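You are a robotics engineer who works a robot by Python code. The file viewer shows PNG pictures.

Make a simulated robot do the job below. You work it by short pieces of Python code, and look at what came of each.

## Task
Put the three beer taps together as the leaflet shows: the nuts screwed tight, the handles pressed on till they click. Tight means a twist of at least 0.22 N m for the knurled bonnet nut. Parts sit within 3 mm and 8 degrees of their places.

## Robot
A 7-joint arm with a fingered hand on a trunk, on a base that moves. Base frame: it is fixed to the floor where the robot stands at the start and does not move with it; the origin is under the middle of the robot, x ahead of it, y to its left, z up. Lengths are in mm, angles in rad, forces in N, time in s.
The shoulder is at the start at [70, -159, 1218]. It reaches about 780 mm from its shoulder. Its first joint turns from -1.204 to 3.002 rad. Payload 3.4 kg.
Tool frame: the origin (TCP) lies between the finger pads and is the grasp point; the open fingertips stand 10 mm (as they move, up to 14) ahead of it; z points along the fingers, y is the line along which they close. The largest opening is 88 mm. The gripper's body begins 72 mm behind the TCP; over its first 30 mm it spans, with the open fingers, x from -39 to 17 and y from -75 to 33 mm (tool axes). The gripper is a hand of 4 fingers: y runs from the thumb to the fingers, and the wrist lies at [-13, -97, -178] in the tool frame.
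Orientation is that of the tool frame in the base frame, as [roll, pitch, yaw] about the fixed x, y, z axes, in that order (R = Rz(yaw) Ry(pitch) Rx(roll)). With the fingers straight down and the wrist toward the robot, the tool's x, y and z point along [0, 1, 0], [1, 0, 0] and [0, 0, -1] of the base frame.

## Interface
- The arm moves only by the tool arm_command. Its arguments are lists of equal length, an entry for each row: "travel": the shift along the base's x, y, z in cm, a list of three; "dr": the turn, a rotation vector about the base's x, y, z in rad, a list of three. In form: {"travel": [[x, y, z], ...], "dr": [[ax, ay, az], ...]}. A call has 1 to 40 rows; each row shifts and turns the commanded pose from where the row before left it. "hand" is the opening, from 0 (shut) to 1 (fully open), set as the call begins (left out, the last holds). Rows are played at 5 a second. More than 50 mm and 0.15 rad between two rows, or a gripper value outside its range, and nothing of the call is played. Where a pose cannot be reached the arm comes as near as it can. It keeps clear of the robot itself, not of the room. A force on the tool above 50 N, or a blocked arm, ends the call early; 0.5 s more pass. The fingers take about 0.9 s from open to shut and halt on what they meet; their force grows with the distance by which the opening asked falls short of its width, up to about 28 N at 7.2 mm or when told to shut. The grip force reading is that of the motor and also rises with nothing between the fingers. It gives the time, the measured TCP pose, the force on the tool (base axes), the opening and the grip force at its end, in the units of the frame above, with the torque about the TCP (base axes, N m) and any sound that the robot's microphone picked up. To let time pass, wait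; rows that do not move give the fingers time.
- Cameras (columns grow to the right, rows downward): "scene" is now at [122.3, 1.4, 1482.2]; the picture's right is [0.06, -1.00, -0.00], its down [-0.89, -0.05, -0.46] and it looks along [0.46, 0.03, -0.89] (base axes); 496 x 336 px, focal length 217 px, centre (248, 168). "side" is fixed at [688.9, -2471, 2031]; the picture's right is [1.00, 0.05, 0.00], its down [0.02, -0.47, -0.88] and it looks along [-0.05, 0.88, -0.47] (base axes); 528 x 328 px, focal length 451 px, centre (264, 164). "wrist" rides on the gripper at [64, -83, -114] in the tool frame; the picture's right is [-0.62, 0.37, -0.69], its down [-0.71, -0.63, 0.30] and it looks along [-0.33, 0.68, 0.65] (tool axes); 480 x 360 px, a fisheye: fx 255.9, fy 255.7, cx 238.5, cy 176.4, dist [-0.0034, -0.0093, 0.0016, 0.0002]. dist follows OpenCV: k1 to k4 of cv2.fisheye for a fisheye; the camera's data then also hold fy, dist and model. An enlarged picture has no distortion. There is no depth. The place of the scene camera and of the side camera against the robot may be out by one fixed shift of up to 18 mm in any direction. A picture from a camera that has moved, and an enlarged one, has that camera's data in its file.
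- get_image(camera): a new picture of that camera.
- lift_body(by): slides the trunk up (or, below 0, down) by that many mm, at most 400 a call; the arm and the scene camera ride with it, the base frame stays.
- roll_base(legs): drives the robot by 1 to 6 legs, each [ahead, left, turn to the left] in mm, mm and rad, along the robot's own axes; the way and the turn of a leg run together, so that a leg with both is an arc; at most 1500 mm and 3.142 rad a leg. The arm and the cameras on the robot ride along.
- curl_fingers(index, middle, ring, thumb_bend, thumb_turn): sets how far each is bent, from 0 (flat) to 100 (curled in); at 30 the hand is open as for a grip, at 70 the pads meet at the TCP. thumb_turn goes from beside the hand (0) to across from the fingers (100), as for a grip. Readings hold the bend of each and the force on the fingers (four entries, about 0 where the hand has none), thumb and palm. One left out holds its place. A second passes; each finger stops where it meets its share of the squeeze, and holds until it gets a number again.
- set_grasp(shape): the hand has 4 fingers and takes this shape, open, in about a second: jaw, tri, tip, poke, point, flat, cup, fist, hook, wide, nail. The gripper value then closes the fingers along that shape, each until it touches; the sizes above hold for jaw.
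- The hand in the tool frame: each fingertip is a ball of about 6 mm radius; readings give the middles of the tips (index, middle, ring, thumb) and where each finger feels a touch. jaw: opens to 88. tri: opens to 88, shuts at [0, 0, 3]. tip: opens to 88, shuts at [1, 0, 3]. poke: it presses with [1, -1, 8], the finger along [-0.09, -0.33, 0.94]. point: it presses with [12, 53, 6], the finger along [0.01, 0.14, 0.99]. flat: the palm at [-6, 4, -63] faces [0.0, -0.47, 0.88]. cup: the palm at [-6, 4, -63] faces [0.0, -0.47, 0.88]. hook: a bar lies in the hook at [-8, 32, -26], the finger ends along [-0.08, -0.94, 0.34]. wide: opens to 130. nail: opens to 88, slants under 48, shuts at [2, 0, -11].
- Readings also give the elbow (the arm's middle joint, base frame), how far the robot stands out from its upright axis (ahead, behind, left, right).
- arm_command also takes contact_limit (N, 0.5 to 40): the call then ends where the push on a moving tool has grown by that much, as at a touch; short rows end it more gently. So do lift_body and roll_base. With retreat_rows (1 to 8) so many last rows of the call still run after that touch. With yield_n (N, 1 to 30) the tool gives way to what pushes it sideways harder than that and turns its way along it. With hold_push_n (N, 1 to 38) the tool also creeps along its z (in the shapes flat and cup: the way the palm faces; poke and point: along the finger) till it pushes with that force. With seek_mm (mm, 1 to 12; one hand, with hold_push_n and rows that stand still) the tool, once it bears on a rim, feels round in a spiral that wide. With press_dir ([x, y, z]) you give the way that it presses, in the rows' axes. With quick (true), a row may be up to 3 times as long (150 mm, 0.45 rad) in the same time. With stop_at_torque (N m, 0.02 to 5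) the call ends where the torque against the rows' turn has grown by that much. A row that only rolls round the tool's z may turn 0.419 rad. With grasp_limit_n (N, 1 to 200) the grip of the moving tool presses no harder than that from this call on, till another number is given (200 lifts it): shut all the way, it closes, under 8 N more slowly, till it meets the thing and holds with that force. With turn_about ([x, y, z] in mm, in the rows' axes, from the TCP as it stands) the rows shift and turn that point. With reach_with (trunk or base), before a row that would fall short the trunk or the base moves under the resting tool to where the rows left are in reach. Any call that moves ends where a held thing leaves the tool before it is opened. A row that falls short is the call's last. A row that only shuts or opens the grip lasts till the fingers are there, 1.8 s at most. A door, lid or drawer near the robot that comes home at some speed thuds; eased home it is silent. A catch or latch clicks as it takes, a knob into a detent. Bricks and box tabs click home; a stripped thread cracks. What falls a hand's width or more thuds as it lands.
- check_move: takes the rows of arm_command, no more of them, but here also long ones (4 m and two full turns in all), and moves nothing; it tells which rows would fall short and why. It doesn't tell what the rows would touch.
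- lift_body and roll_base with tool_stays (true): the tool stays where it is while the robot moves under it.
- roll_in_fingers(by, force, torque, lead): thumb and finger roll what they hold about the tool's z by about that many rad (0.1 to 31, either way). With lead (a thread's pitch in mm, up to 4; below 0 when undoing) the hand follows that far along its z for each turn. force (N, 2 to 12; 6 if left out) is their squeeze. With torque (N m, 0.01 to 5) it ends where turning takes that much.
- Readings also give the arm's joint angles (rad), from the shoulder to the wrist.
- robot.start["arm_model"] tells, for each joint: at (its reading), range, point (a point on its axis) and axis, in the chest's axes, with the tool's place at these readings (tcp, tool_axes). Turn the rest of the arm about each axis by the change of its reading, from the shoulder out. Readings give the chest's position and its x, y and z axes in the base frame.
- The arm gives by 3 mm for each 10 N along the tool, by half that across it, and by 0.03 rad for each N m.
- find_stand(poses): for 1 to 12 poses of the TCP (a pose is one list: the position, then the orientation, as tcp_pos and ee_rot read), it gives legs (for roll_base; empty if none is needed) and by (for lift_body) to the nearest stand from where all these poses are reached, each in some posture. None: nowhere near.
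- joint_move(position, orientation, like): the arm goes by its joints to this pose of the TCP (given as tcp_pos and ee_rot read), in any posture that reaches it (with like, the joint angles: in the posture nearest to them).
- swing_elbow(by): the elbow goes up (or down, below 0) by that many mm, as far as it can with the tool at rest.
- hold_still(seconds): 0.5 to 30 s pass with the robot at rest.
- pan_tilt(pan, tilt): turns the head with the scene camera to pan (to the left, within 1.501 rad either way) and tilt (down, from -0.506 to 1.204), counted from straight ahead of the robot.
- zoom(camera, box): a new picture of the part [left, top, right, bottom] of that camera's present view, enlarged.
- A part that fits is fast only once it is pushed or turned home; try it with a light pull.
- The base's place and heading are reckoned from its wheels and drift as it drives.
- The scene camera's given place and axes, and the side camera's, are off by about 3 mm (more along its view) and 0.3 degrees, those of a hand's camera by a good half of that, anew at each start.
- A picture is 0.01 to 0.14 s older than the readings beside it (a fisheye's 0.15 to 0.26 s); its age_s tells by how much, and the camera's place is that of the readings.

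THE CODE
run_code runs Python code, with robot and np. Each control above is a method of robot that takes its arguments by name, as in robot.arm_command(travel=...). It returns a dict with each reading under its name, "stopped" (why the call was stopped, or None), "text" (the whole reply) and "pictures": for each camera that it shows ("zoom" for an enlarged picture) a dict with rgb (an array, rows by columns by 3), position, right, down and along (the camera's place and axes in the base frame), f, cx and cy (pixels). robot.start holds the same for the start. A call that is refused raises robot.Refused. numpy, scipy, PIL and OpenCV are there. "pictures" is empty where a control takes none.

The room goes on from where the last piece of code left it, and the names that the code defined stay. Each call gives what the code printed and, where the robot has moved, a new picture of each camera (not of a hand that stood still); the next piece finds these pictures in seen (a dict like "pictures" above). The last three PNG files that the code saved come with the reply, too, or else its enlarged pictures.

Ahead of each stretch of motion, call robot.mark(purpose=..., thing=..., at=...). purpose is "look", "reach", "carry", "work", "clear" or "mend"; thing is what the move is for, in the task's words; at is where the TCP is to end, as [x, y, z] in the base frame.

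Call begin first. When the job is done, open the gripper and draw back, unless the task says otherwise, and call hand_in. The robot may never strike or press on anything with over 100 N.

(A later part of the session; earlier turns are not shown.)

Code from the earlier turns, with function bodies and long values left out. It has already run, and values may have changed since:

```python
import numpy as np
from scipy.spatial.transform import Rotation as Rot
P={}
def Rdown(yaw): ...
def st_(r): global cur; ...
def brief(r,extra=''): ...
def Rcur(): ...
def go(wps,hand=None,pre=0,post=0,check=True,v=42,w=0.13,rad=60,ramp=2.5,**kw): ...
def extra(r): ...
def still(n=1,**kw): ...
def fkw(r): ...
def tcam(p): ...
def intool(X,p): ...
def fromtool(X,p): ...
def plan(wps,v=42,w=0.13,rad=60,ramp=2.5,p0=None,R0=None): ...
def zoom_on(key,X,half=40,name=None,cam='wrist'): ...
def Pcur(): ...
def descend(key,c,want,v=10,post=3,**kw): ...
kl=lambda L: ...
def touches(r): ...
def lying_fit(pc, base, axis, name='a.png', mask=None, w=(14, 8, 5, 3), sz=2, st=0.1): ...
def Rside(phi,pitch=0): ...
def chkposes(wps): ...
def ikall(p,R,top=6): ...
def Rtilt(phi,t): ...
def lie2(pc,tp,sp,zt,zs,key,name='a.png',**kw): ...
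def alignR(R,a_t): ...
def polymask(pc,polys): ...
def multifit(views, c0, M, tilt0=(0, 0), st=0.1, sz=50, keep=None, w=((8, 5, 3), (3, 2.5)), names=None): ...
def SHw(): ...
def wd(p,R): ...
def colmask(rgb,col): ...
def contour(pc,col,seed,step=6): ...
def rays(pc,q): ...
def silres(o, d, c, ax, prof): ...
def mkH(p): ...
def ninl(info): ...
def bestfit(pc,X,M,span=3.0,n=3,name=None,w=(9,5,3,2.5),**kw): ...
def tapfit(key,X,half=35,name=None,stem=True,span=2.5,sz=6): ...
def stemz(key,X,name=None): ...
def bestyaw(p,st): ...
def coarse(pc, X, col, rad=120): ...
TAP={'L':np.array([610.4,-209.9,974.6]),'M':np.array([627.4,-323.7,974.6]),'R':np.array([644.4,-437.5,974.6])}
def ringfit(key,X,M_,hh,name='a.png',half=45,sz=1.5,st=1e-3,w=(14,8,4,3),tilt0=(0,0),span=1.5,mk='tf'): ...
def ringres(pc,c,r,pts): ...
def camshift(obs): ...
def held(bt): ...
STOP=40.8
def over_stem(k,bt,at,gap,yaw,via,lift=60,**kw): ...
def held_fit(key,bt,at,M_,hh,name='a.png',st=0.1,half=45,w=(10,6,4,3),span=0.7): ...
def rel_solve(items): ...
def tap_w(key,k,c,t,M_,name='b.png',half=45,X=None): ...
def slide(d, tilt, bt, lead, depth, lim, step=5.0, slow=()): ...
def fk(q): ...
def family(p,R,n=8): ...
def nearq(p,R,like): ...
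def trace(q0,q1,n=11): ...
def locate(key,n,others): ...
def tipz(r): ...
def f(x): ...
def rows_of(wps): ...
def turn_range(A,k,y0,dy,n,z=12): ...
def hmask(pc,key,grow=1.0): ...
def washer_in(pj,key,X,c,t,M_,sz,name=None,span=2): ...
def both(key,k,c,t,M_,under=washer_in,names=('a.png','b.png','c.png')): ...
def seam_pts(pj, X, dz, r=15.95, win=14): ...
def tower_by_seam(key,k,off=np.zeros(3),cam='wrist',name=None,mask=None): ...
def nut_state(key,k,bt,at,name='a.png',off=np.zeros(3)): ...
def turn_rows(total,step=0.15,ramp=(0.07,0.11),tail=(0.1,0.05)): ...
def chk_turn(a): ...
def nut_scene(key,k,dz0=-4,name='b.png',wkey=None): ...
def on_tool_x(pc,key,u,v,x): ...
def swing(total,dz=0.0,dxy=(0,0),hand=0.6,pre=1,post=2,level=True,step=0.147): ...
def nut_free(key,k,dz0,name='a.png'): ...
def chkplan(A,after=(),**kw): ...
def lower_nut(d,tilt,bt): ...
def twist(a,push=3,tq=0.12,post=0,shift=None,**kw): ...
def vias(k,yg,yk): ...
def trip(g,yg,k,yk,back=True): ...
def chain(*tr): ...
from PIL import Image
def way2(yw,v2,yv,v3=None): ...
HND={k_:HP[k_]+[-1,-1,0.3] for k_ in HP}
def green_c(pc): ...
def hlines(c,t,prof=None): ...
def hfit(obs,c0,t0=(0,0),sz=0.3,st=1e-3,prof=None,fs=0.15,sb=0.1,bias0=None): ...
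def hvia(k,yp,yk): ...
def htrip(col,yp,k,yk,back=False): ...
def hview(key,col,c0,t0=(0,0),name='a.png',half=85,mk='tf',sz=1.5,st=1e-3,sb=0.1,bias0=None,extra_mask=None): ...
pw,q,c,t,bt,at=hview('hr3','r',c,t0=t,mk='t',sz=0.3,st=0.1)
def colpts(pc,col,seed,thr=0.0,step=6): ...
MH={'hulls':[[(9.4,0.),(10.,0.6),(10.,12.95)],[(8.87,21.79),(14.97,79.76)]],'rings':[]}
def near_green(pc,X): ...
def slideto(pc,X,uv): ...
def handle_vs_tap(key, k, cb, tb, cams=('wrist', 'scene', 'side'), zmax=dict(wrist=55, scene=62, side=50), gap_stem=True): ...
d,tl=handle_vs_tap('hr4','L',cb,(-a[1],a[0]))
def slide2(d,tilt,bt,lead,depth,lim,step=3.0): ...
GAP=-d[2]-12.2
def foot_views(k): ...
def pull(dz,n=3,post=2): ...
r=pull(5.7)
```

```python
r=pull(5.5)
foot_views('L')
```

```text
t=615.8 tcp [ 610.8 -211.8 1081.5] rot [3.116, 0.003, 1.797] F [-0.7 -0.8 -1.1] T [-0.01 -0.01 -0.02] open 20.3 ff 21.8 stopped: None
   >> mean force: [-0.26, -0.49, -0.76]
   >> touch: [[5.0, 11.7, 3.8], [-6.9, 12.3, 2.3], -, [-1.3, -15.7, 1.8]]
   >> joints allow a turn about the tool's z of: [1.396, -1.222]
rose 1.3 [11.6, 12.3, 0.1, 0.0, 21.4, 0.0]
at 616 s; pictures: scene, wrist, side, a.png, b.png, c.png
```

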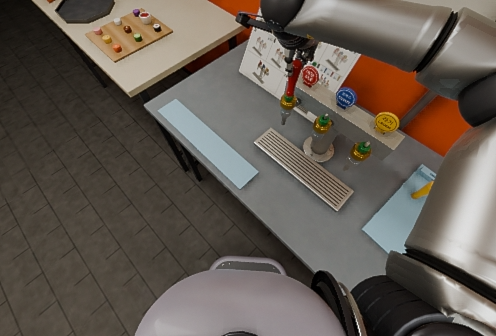

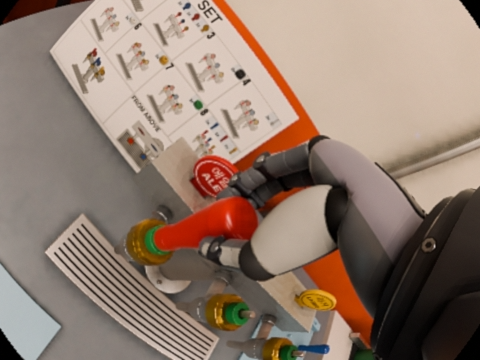

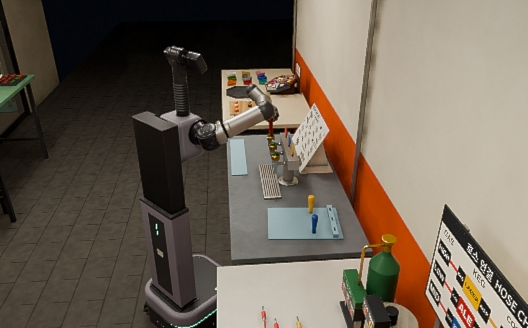

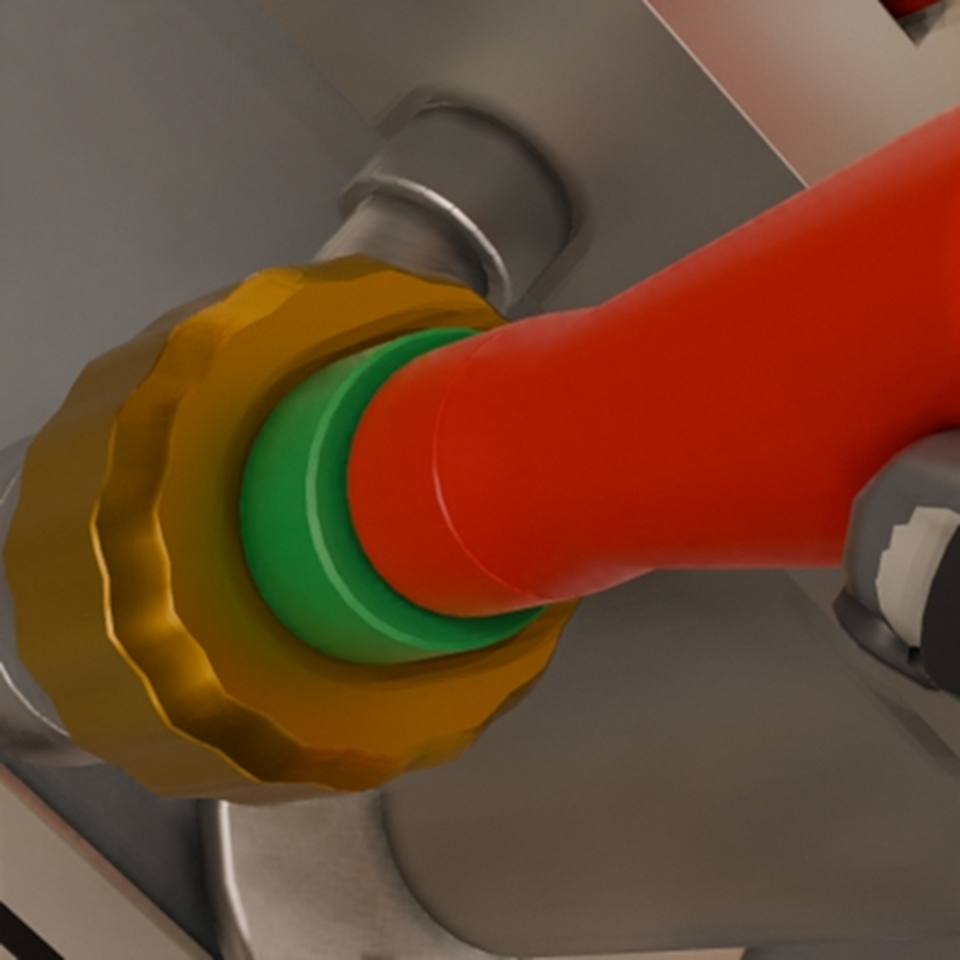

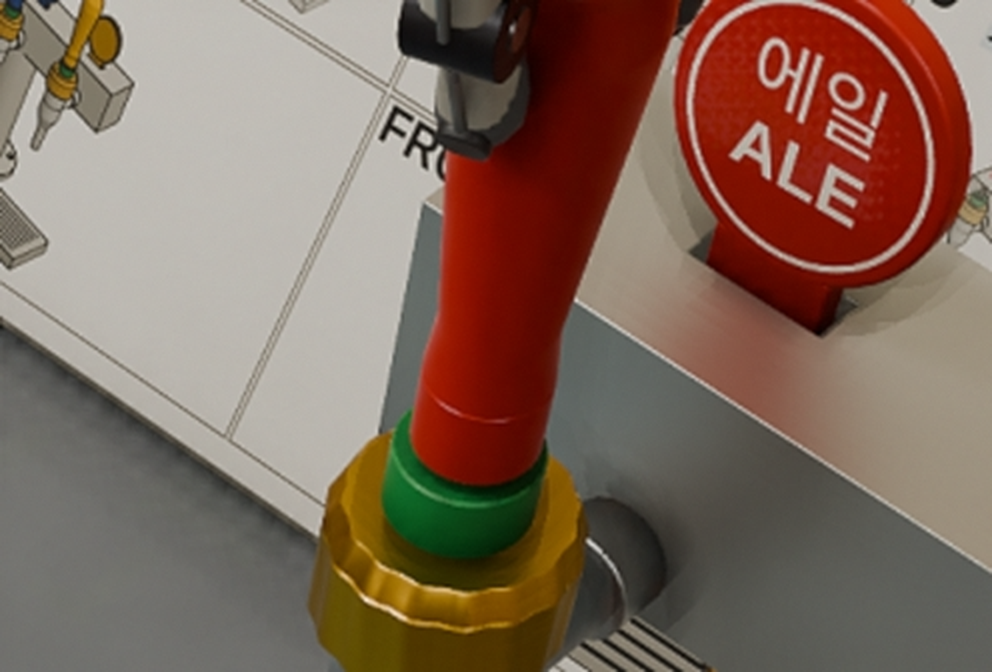

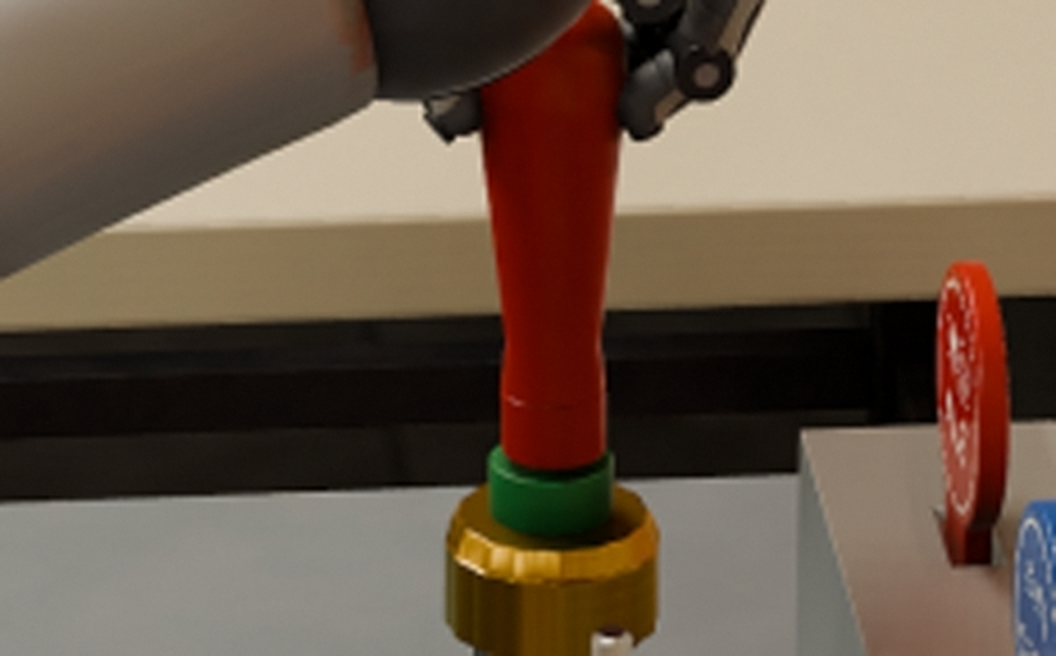

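```python
z0=cur['tcp_pos'][2]
r=st_(robot.arm_command(travel=[[0,0,0.13]]*5,dr=[[0,0,0]]*5,contact_limit=3.5)); brief(r); extra(r); print('rose',r['tcp_pos'][2]-z0)
foot_views('L')
```

```text
t=617.1 tcp [ 609.2 -211.6 1082.6] rot [3.116, 0.003, 1.797] F [ 0.8  0.3 -3.4] T [ 0.04  0.01 -0.03] open 20.3 ff 22.5 stopped: stopped in row 4: the force on the tool changed by as much as was asked; the commanded pose now lies on the row's line, as far along as the tool got
   >> touch: [[5.5, 12.6, 3.6], [-6.9, 12.3, 2.1], -, [-1.5, -15.7, 1.6]]
   >> joints allow a turn about the tool's z of: [1.396, -1.222]
   >> stopped in row 4: the force on the tool changed by as much as was asked; the commanded pose now lies on the row's line, as far along as the tool got
rose 1.099999999999909
at 617 s; pictures: scene, wrist, side, a.png, b.png, c.png
```

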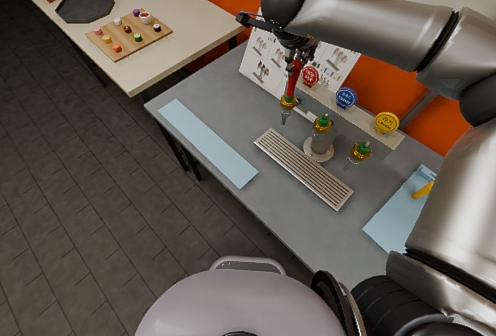

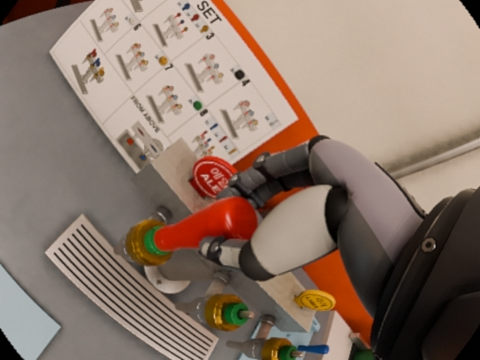

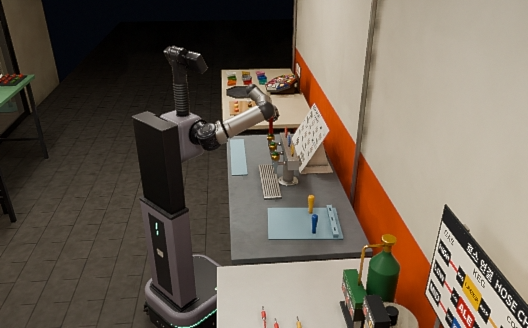

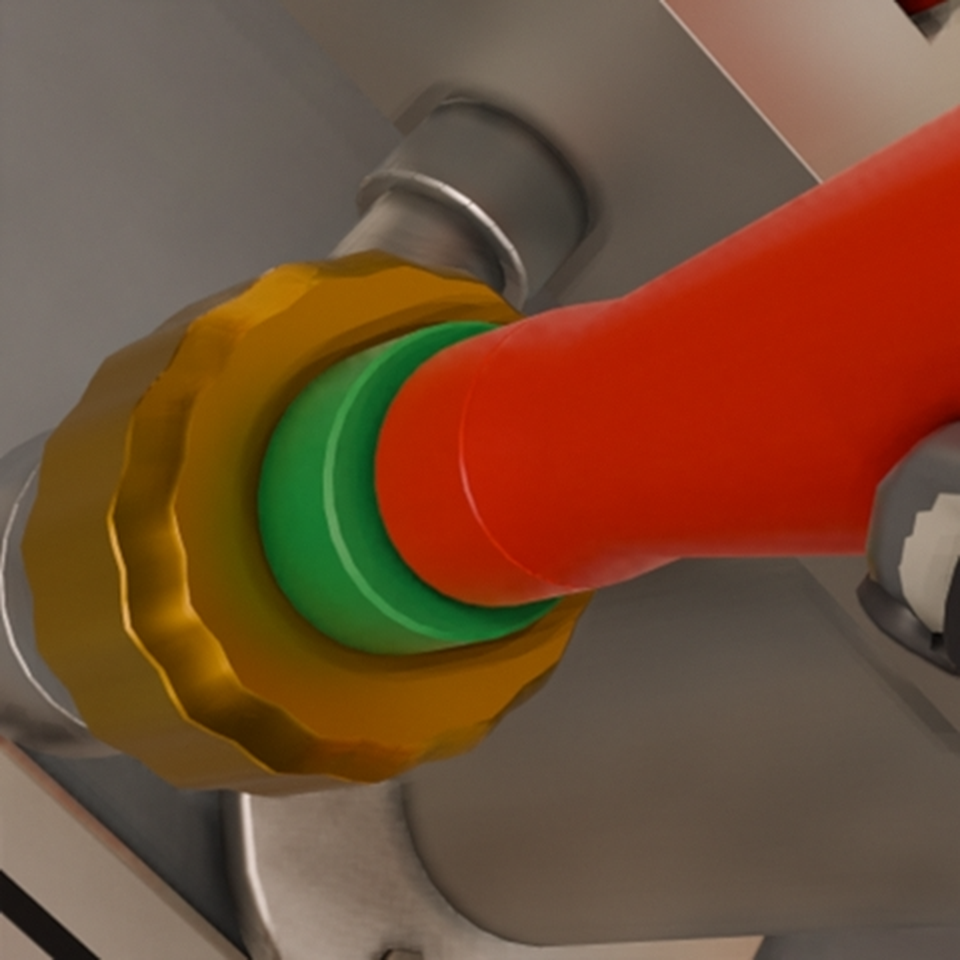

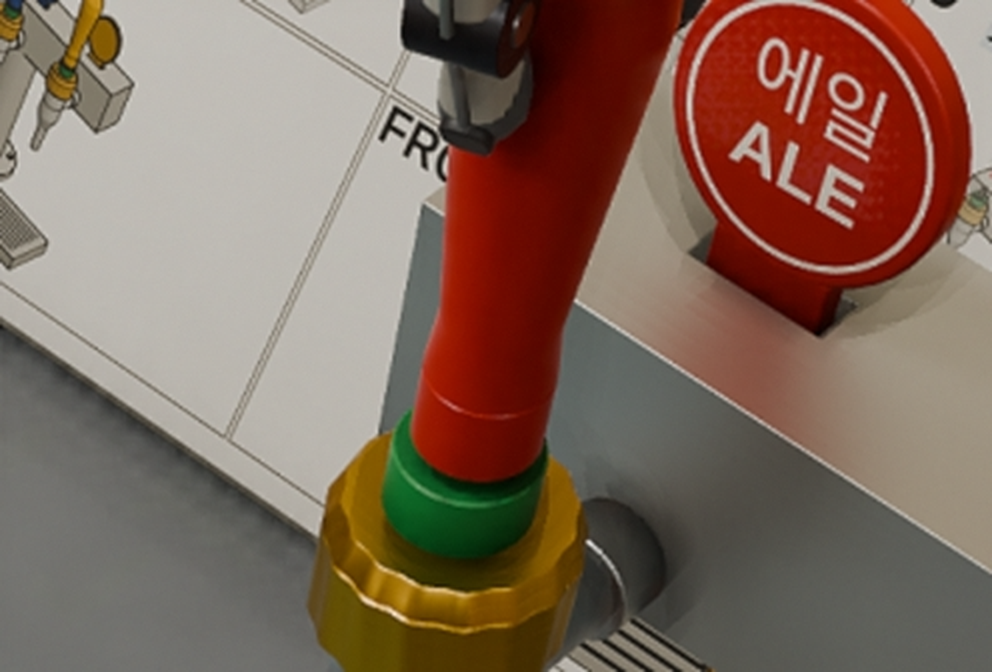

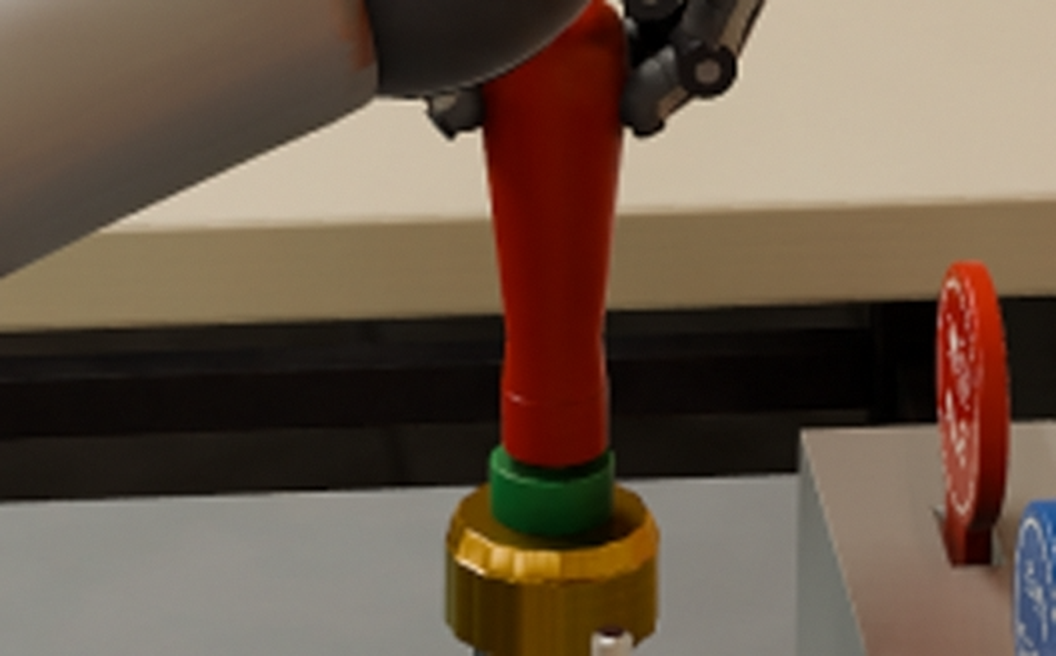

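```python
robot.mark(purpose='clear',thing='red handle',at=(Pcur()+[0,0,60]).tolist())
r=still(1,hand=0.6)
foot_views('L')
p=Pcur(); X=HND['b']; yp=1.2
A=[(p+[0,0,62],Rot.from_matrix(Rdown(1.8))),((680,-400,1130),1.6),((790,-640,1060),1.3),(X+[-4,8,200],yp),(X+[0,0,122],yp)]
print(chkplan(A,rad=50),chkposes(A+htrip('b',yp,'M',1.8)[1:]))
tr,dr=plan(A,rad=50); print((p+np.cumsum(np.array(tr)*10,axis=0)).round(0))
```

```text
t=618.6 tcp [ 609.9 -213.  1082.1] rot [3.116, 0.003, 1.797] F [-0.3 -0.9  0.3] T [ 0.   -0.03  0.01] open 52.9 ff 0.2 stopped: None
   >> mean force: [0.08, 0.01, -0.66]
   >> joints allow a turn about the tool's z of: [1.396, -1.222]
ok 22 rows every row is in reach
[[ 609. -212. 1096.]
 [ 610. -215. 1122.]
 [ 622. -245. 1141.]
 [ 636. -283. 1139.]
 [ 650. -320. 1136.]
 [ 664. -357. 1133.]
 [ 678. -394. 1129.]
 [ 694. -430. 1121.]
 [ 710. -465. 1111.]
 [ 726. -500. 1101.]
 [ 742. -535. 1091.]
 [ 758. -570. 1080.]
 [ 774. -605. 1070.]
 [ 788. -640. 1056.]
 [ 800. -673. 1038.]
 [ 811. -705. 1016.]
 [ 821. -737.  995.]
 [ 830. -765.  968.]
 [ 835. -780.  932.]
 [ 837. -783.  907.]
 [ 837. -785.  894.]
 [ 838. -785.  890.]]
at 619 s; pictures: scene, wrist, side, a.png, b.png, c.png
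```

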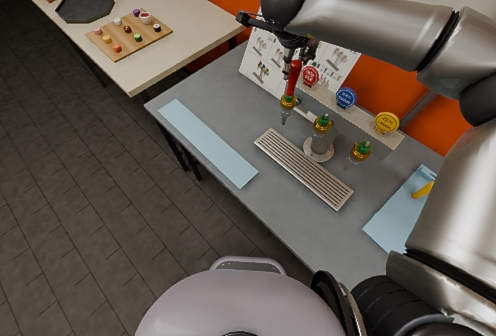

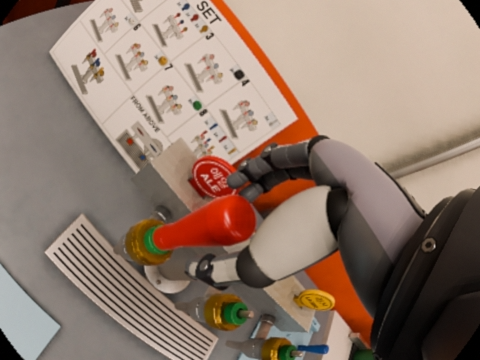

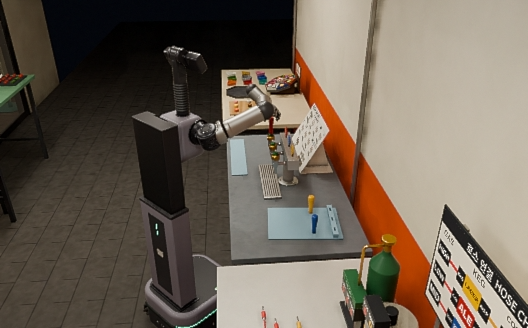

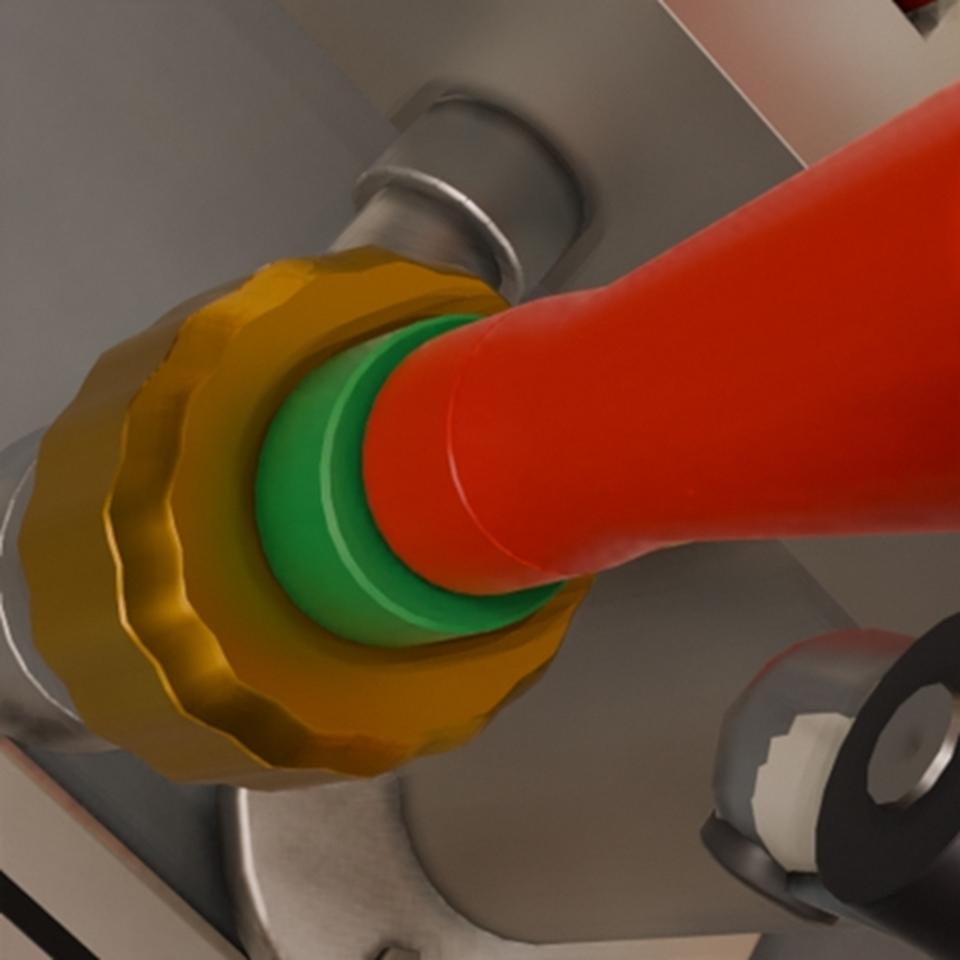

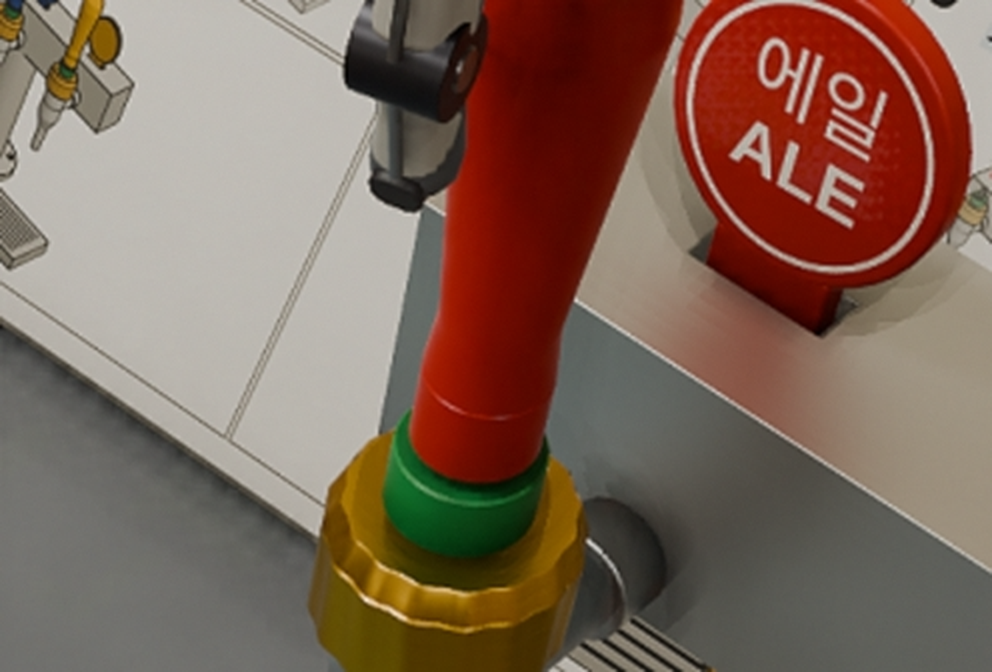

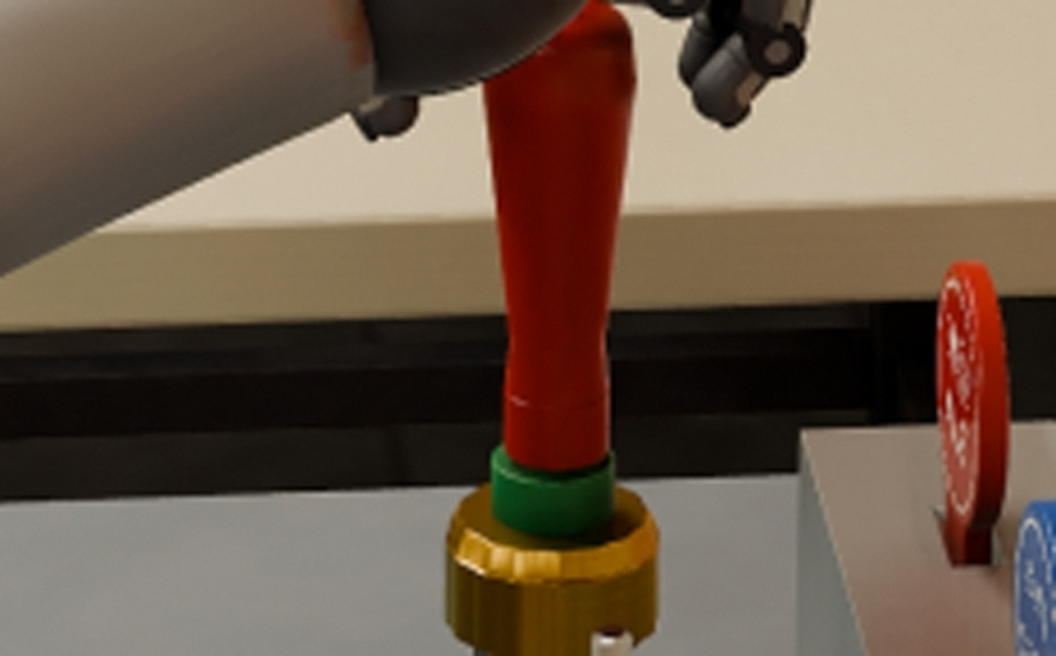

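```python
robot.mark(purpose='reach',thing='blue handle',at=(X+[0,0,82]).tolist())
r=go(A,rad=50,post=3); print(r['joint angles'],r['elbow'])
pw,q,c,t,bt,at=hview('hb0','b',X,half=75,sz=0.7,sb=0.3)
pe=zoom_on('hb0e',X+[0,0,55],75)
MHF={'hulls':MH['hulls']+[[(14.97,79.76),(14.45,89.76),(14.05,92.53)]],'rings':[]}
```

```text
rows 25 t=624.4 tcp [ 836.8 -785.2  890.2] rot [3.138, 0.001, 1.205] F [ 0.1 -0.6  0.1] T [-0.01  0.    0.03] open 52.9 ff 0.1 stopped: None
   >> mean force: [-0.01, 0.06, -0.18]
   >> joints allow a turn about the tool's z of: [2.094, -0.524]
[2.114, 2.15, 1.028, 1.691, 0.74, 1.14, -2.142] [470.5, -876.2, 1087.3]
hb0 [ 838.21 -782.3   767.44] [0.0, 0.0] inl 135/170 rms 0.15 bias [-0.39] tool [  2.48   0.52 123.18] grip pt [ 2.26  0.94 44.18]
at 624 s; pictures: scene, wrist, side, a.png
```

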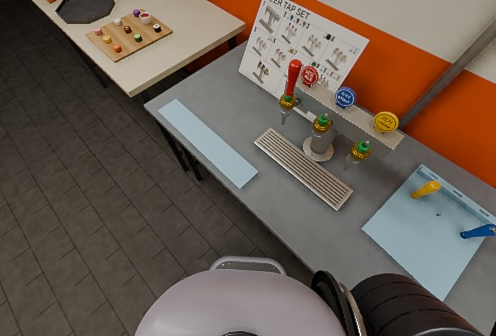

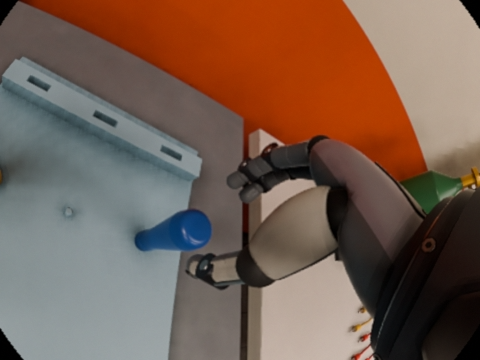

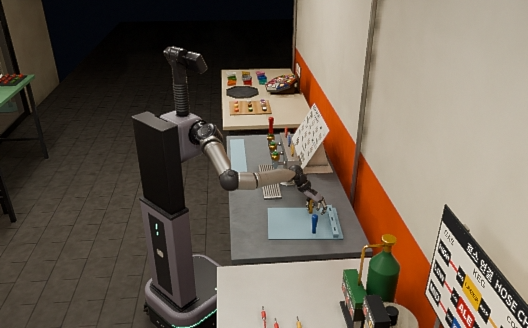

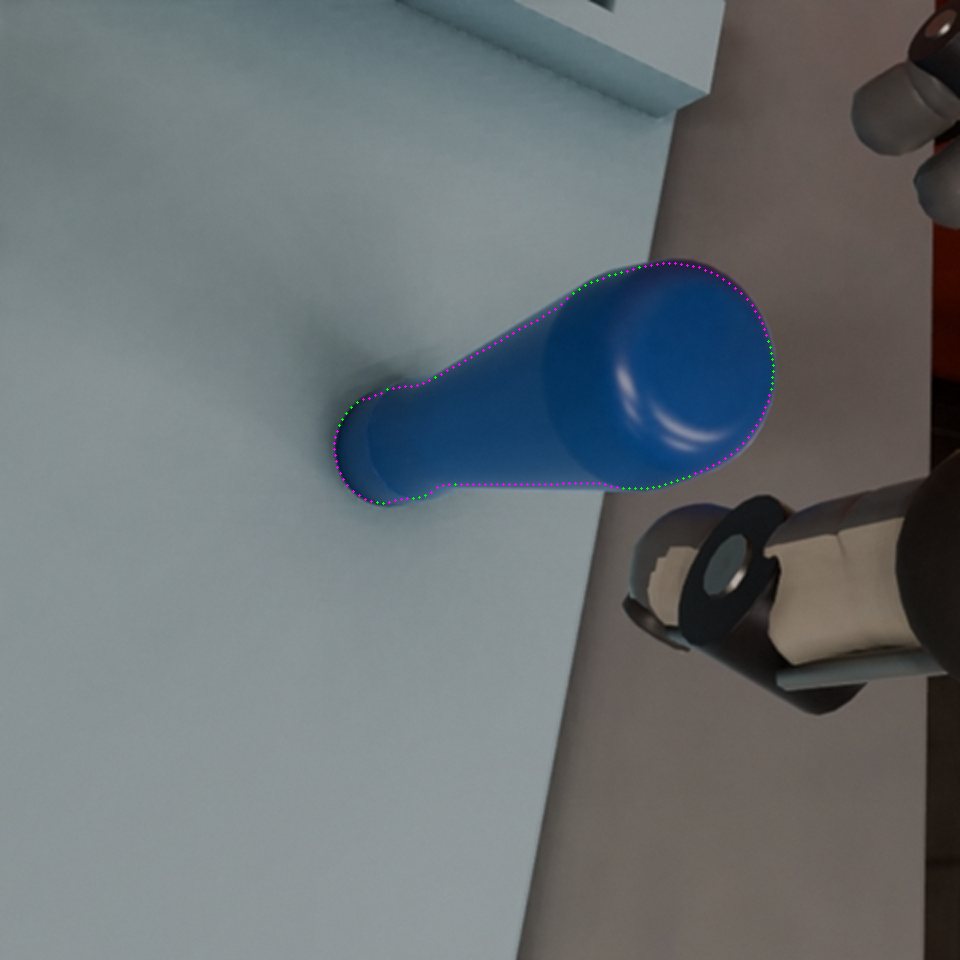

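```python
zoom_on('peg',HND['r'],25,name='b.png')
r=descend('hb0',c+[0,0,79],(1.2,1.4,3.0),post=1,v=14)
pw,q,c,t,bt,at=hview('hb1','b',c,sz=1.0,sb=0.3,bias0=[-0.35],name=None)
gp=intool(c+[0,0,79],P['hb1']); assert np.linalg.norm(gp[:2]-[1.2,1.4])<2.5,gp
r=still(1,hand=0,grasp_limit_n=22); print(r['finger forces'],r['fingertips'])
pw,q,c,t,bt,at=hview('hb2','b',c,mk='t',sz=0.3,st=0.1,sb=0.1,bias0=[-0.35])
```

```text
[  0.1    0.97 -41.19] t=625.8 tcp [ 837.  -782.   849.2] rot [3.136, 0.001, 1.205] F [-0.5 -0.9 -0.2] T [0.   0.01 0.01] open 52.9 ff 0.1 stopped: None
hb1 [ 836.38 -783.25  766.57] [-0.0, -0.0001] inl 163/186 rms 0.13 bias [-0.49] tool [ 0.4  -0.24 82.62] grip pt [0.29 0.13 3.62]
 t=627.8 tcp [ 836.8 -782.1  848.9] rot [3.138, 0.002, 1.205] F [-0.7 -0.3  0. ] T [-0.03 -0.02  0.04] open 19.7 ff 21.8 stopped: None
   >> mean force: [0.09, 0.12, 0.19]
   >> touch: [[6.9, 12.6, 3.7], [-5.7, 14.6, 3.2], -, [-0.5, -14.9, 2.1]]
   >> joints allow a turn about the tool's z of: [1.222, -0.524]
[8.6, 11.1, 0.0, 0.0, 20.9, 0.1] [[8.6, 14.9, 3.4], [-6.4, 17.5, 3.1], [-20.8, -6.0, -50.8], [0.7, -18.5, 1.9]]
hb2 [ 836.83 -783.96  766.59] [0.0147, 0.0128] inl 130/188 rms 0.14 bias [-0.32] tool [ 0.03  0.48 82.28] grip pt [-0.8   2.19  3.31]
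at 628 s; pictures: scene, wrist, side, b.png, a.png
```

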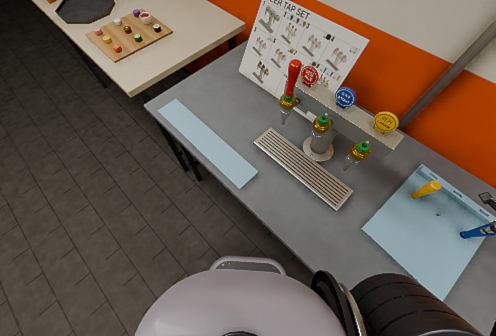

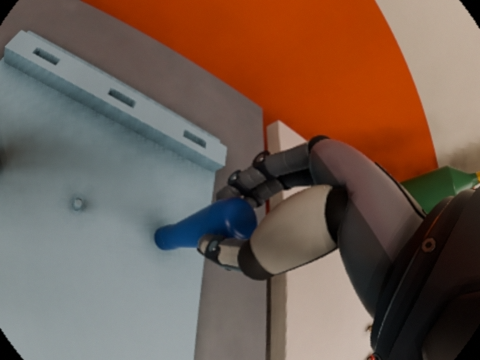

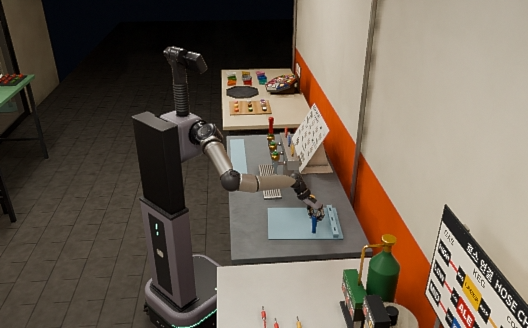

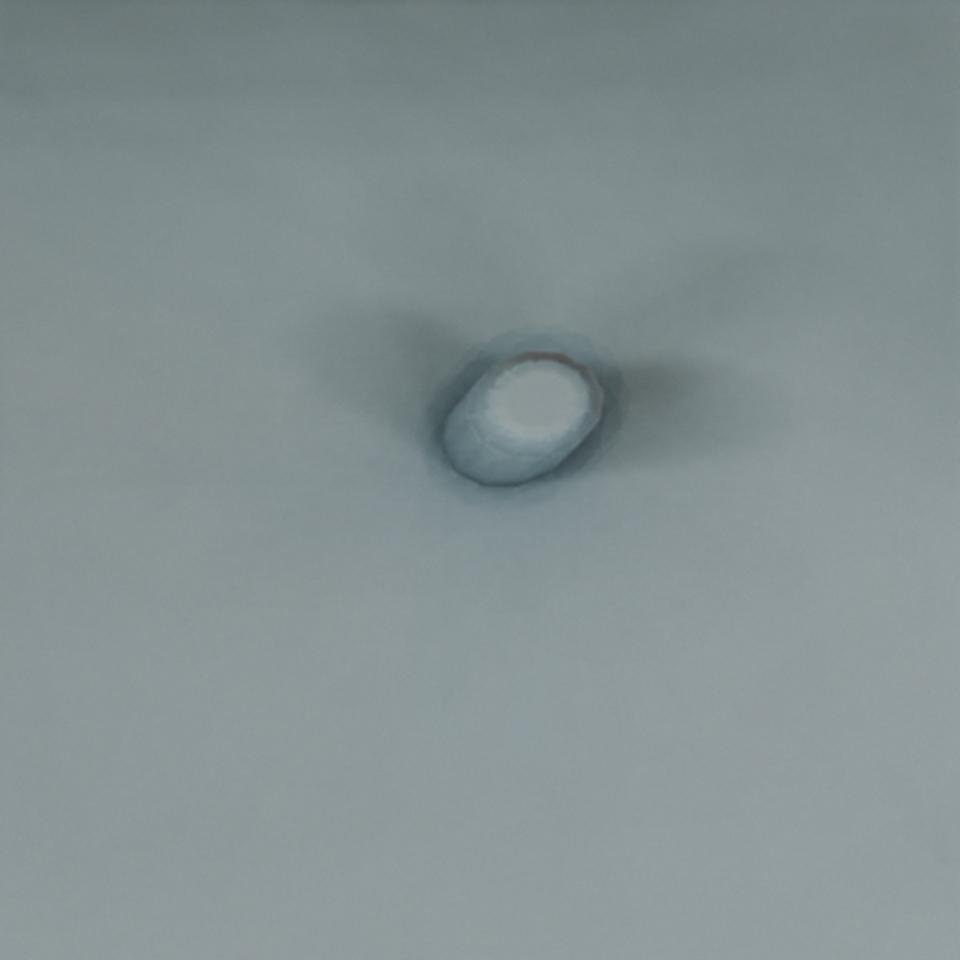

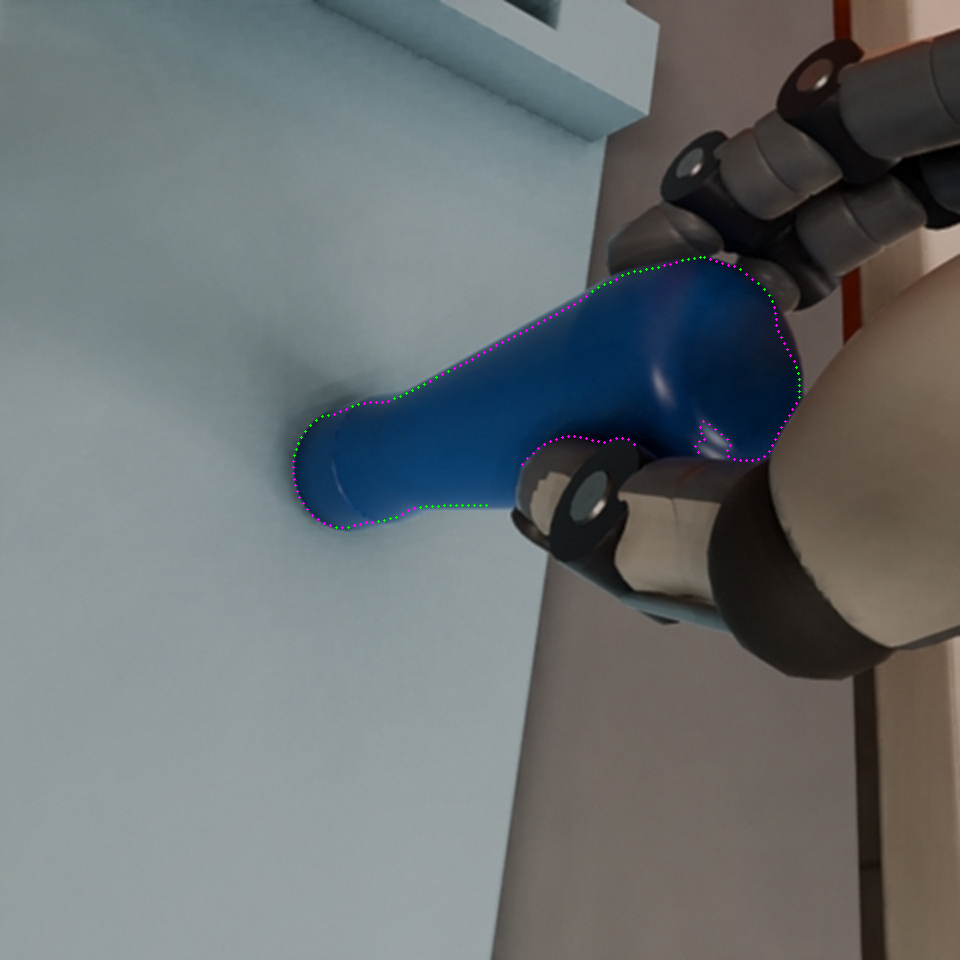

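```python
k='M'; yk=1.7; p=Pcur()
Rg=alignR(Rot.from_matrix(Rdown(yk)),at); h=TAP[k]+[0,0,STOP+12]-Rg.apply(bt)
A=[(p+[0,0,135],Rcur())]+hvia(k,yp,yk)+[(h+[0,0,35],Rg),(h,Rg)]
print(chkplan(A,rad=60,ramp=4),chkposes(A+[(h-[0,0,40],Rg)]))
tr,dr=plan(A,rad=60,ramp=4); Qp=(p+np.cumsum(np.array(tr)*10,axis=0)-[0,0,82]); print(Qp.round(0)[4:])
assert all(z_>1055 for x_,y_,z_ in Qp if -500<y_<-370) and all(z_>900 for x_,y_,z_ in Qp if -690<y_)
robot.mark(purpose='carry',thing='blue handle for the middle tap',at=(TAP[k]+[0,0,108]).tolist())
r=go(A,rad=60,ramp=4,post=3); print(r['joint angles'],r['elbow'],r['finger forces'])
pw=robot.get_image(camera='wrist')['pictures']['wrist']; t_,R_=tcam(pw); a=R_@at; cb=fromtool(bt,pw); print(cb,a)
d,tl=handle_vs_tap('hb4',k,cb,(-a[1],a[0]))
for n in 'abc': Image.open(n+'.png').save('v'+n+'.png')
```

```text
ok 22 rows every row is in reach
[[ 833. -771.  898.]
 [ 825. -747.  930.]
 [ 815. -716.  956.]
 [ 805. -686.  981.]
 [ 795. -655. 1007.]
 [ 784. -624. 1032.]
 [ 772. -591. 1053.]
 [ 756. -555. 1066.]
 [ 736. -519. 1070.]
 [ 716. -483. 1071.]
 [ 696. -447. 1072.]
 [ 676. -411. 1072.]
 [ 656. -376. 1069.]
 [ 638. -345. 1064.]
 [ 627. -327. 1053.]
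 [ 625. -323. 1039.]
 [ 625. -323. 1030.]
 [ 625. -323. 1028.]]
rows 25 t=633.4 tcp [ 626.7 -323.1 1110.5] rot [3.123, 0.004, 1.694] F [-0.2  0.2 -1.3] T [ 0.02  0.04 -0.01] open 19.8 ff 21.9 stopped: None
   >> mean force: [-0.11, -0.03, -0.3]
   >> touch: [[6.4, 12.1, 2.7], [-8.2, 13.3, 3.2], -, [-1.4, -14.4, 1.4]]
   >> joints allow a turn about the tool's z of: [5.061, -1.222]
[2.142, 0.867, 1.292, 1.991, 1.318, 1.738, -1.375] [609.6, -629.8, 1273.8] [9.2, 11.7, 0.0, 0.0, 20.6, 0.0]
[ 628.06 -323.51 1027.59] [ 0. -0.  1.]
wrist u [0.52 0.86] collar-foot -1.92 stem-foot -2.45 inl 9/106  lean -0.0139 | along -0.21 dz -39.7 inl 70/298 rms 0.34  inl 129/202 rms 0.27
scene u [-0.43  0.91] collar-foot -1.10 stem-foot -1.82 inl 49/106 lean -0.0090 | along -2.80 dz -39.9 inl 84/274 rms 0.28  inl 144/202 rms 0.35
side u [-1.   -0.03] collar-foot 1.26 stem-foot 1.13 inl 46/108 lean -0.0108 | along -3.90 dz -39.8 inl 69/264 rms 0.39  inl 106/206 rms 0.42
offset [-1.03 -2.14] res [-0.09  0.08 -0.08] lean [0.0059, -0.013] res [0.0058, -0.0053, 0.0053] collar base - foot z [-40.5 -40.8 -40.6]
at 633 s; pictures: scene, wrist, side, va.png, vb.png, vc.png
```

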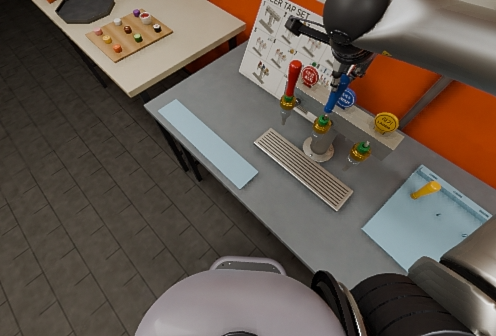

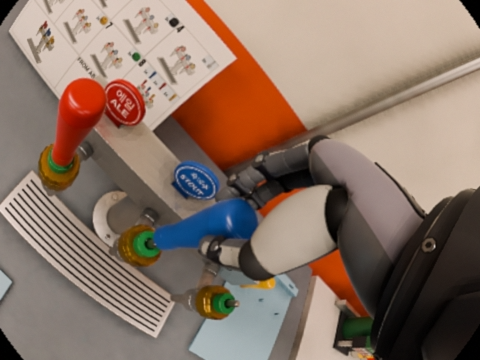

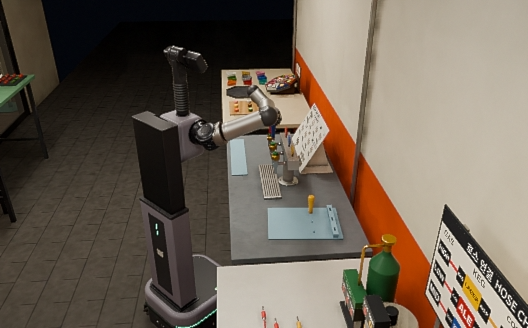

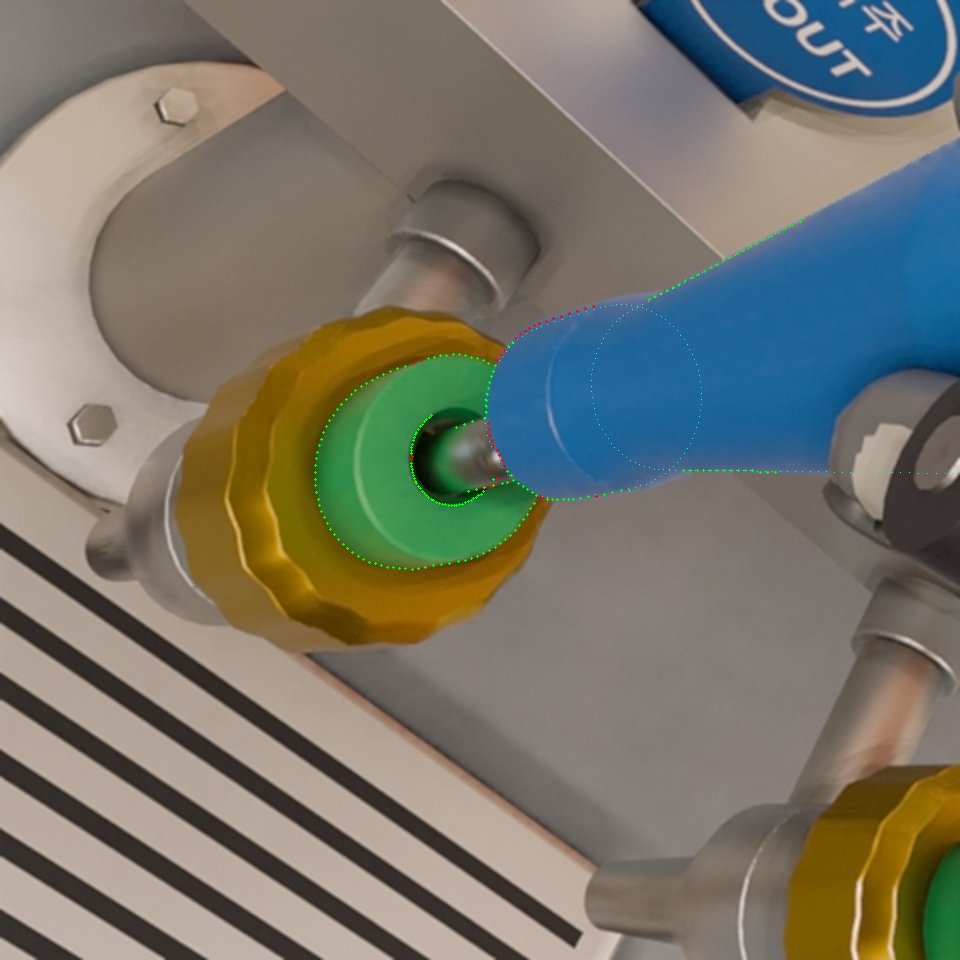

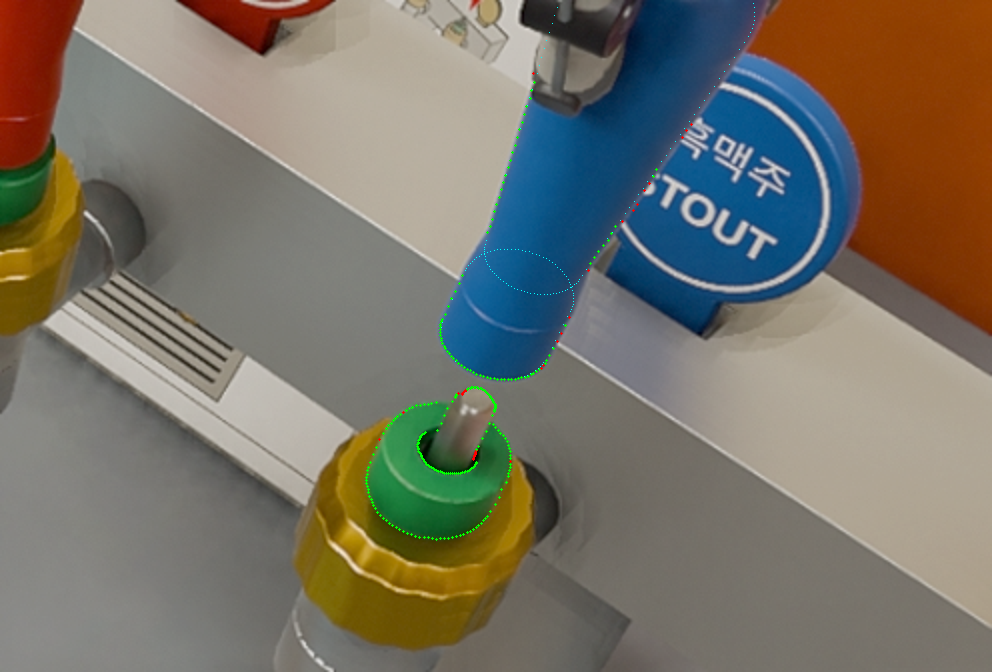

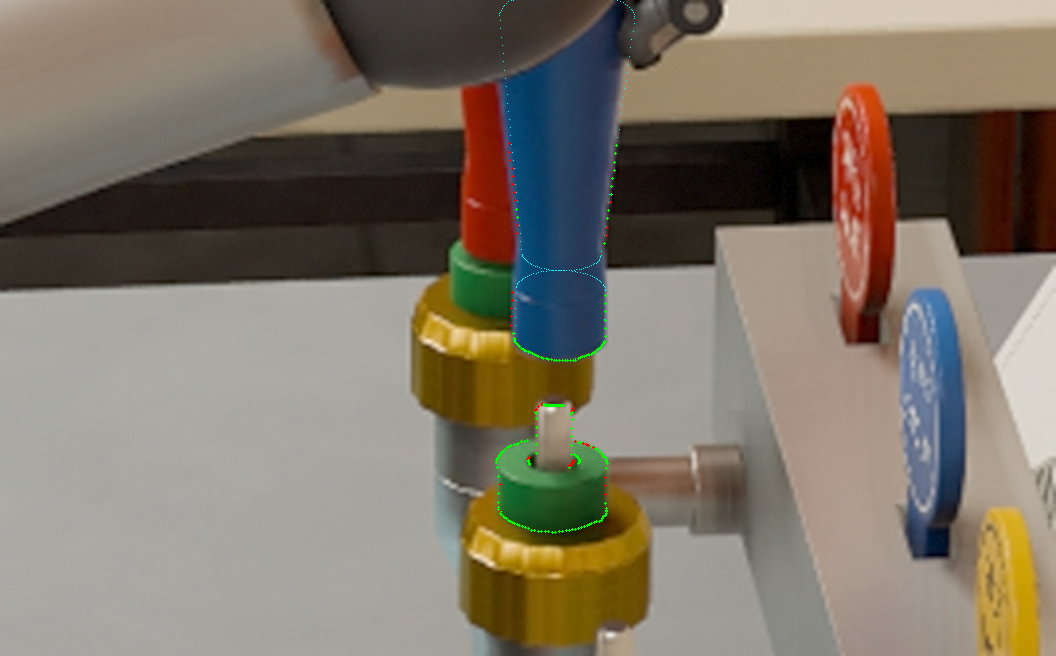

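```python
GAP=-d[2]-12.2; print('to collar top',GAP)
r=slide2(d,tl,bt,10.5,GAP-10.5+1.5,4)
foot_views('M')
```

```text
to collar top 28.44494458216793
 t=636.3 tcp [ 623.4 -325.3 1081.3] rot [3.118, 0.021, 1.695] F [ 0.2 -0.3 -0.2] T [-0.01  0.03 -0.02] open 20.0 ff 21.8 stopped: stopped in row 10: the force on the tool changed by as much as was asked; the commanded pose now lies on the row's line, as far along as the tool got
   >> touch: [[6.7, 10.5, 2.8], [-7.9, 13.9, 2.6], -, [-0.8, -15.6, 0.9]]
   >> joints allow a turn about the tool's z of: [5.236, -1.396]
   >> heard: snap
   >> stopped in row 10: the force on the tool changed by as much as was asked; the commanded pose now lies on the row's line, as far along as the tool got
went down 29.2 of 29.9 [12.9, 12.0, 0.0, 0.1, 21.5, 0.0] snap
at 637 s; pictures: scene, wrist, side, a.png, b.png, c.png
```

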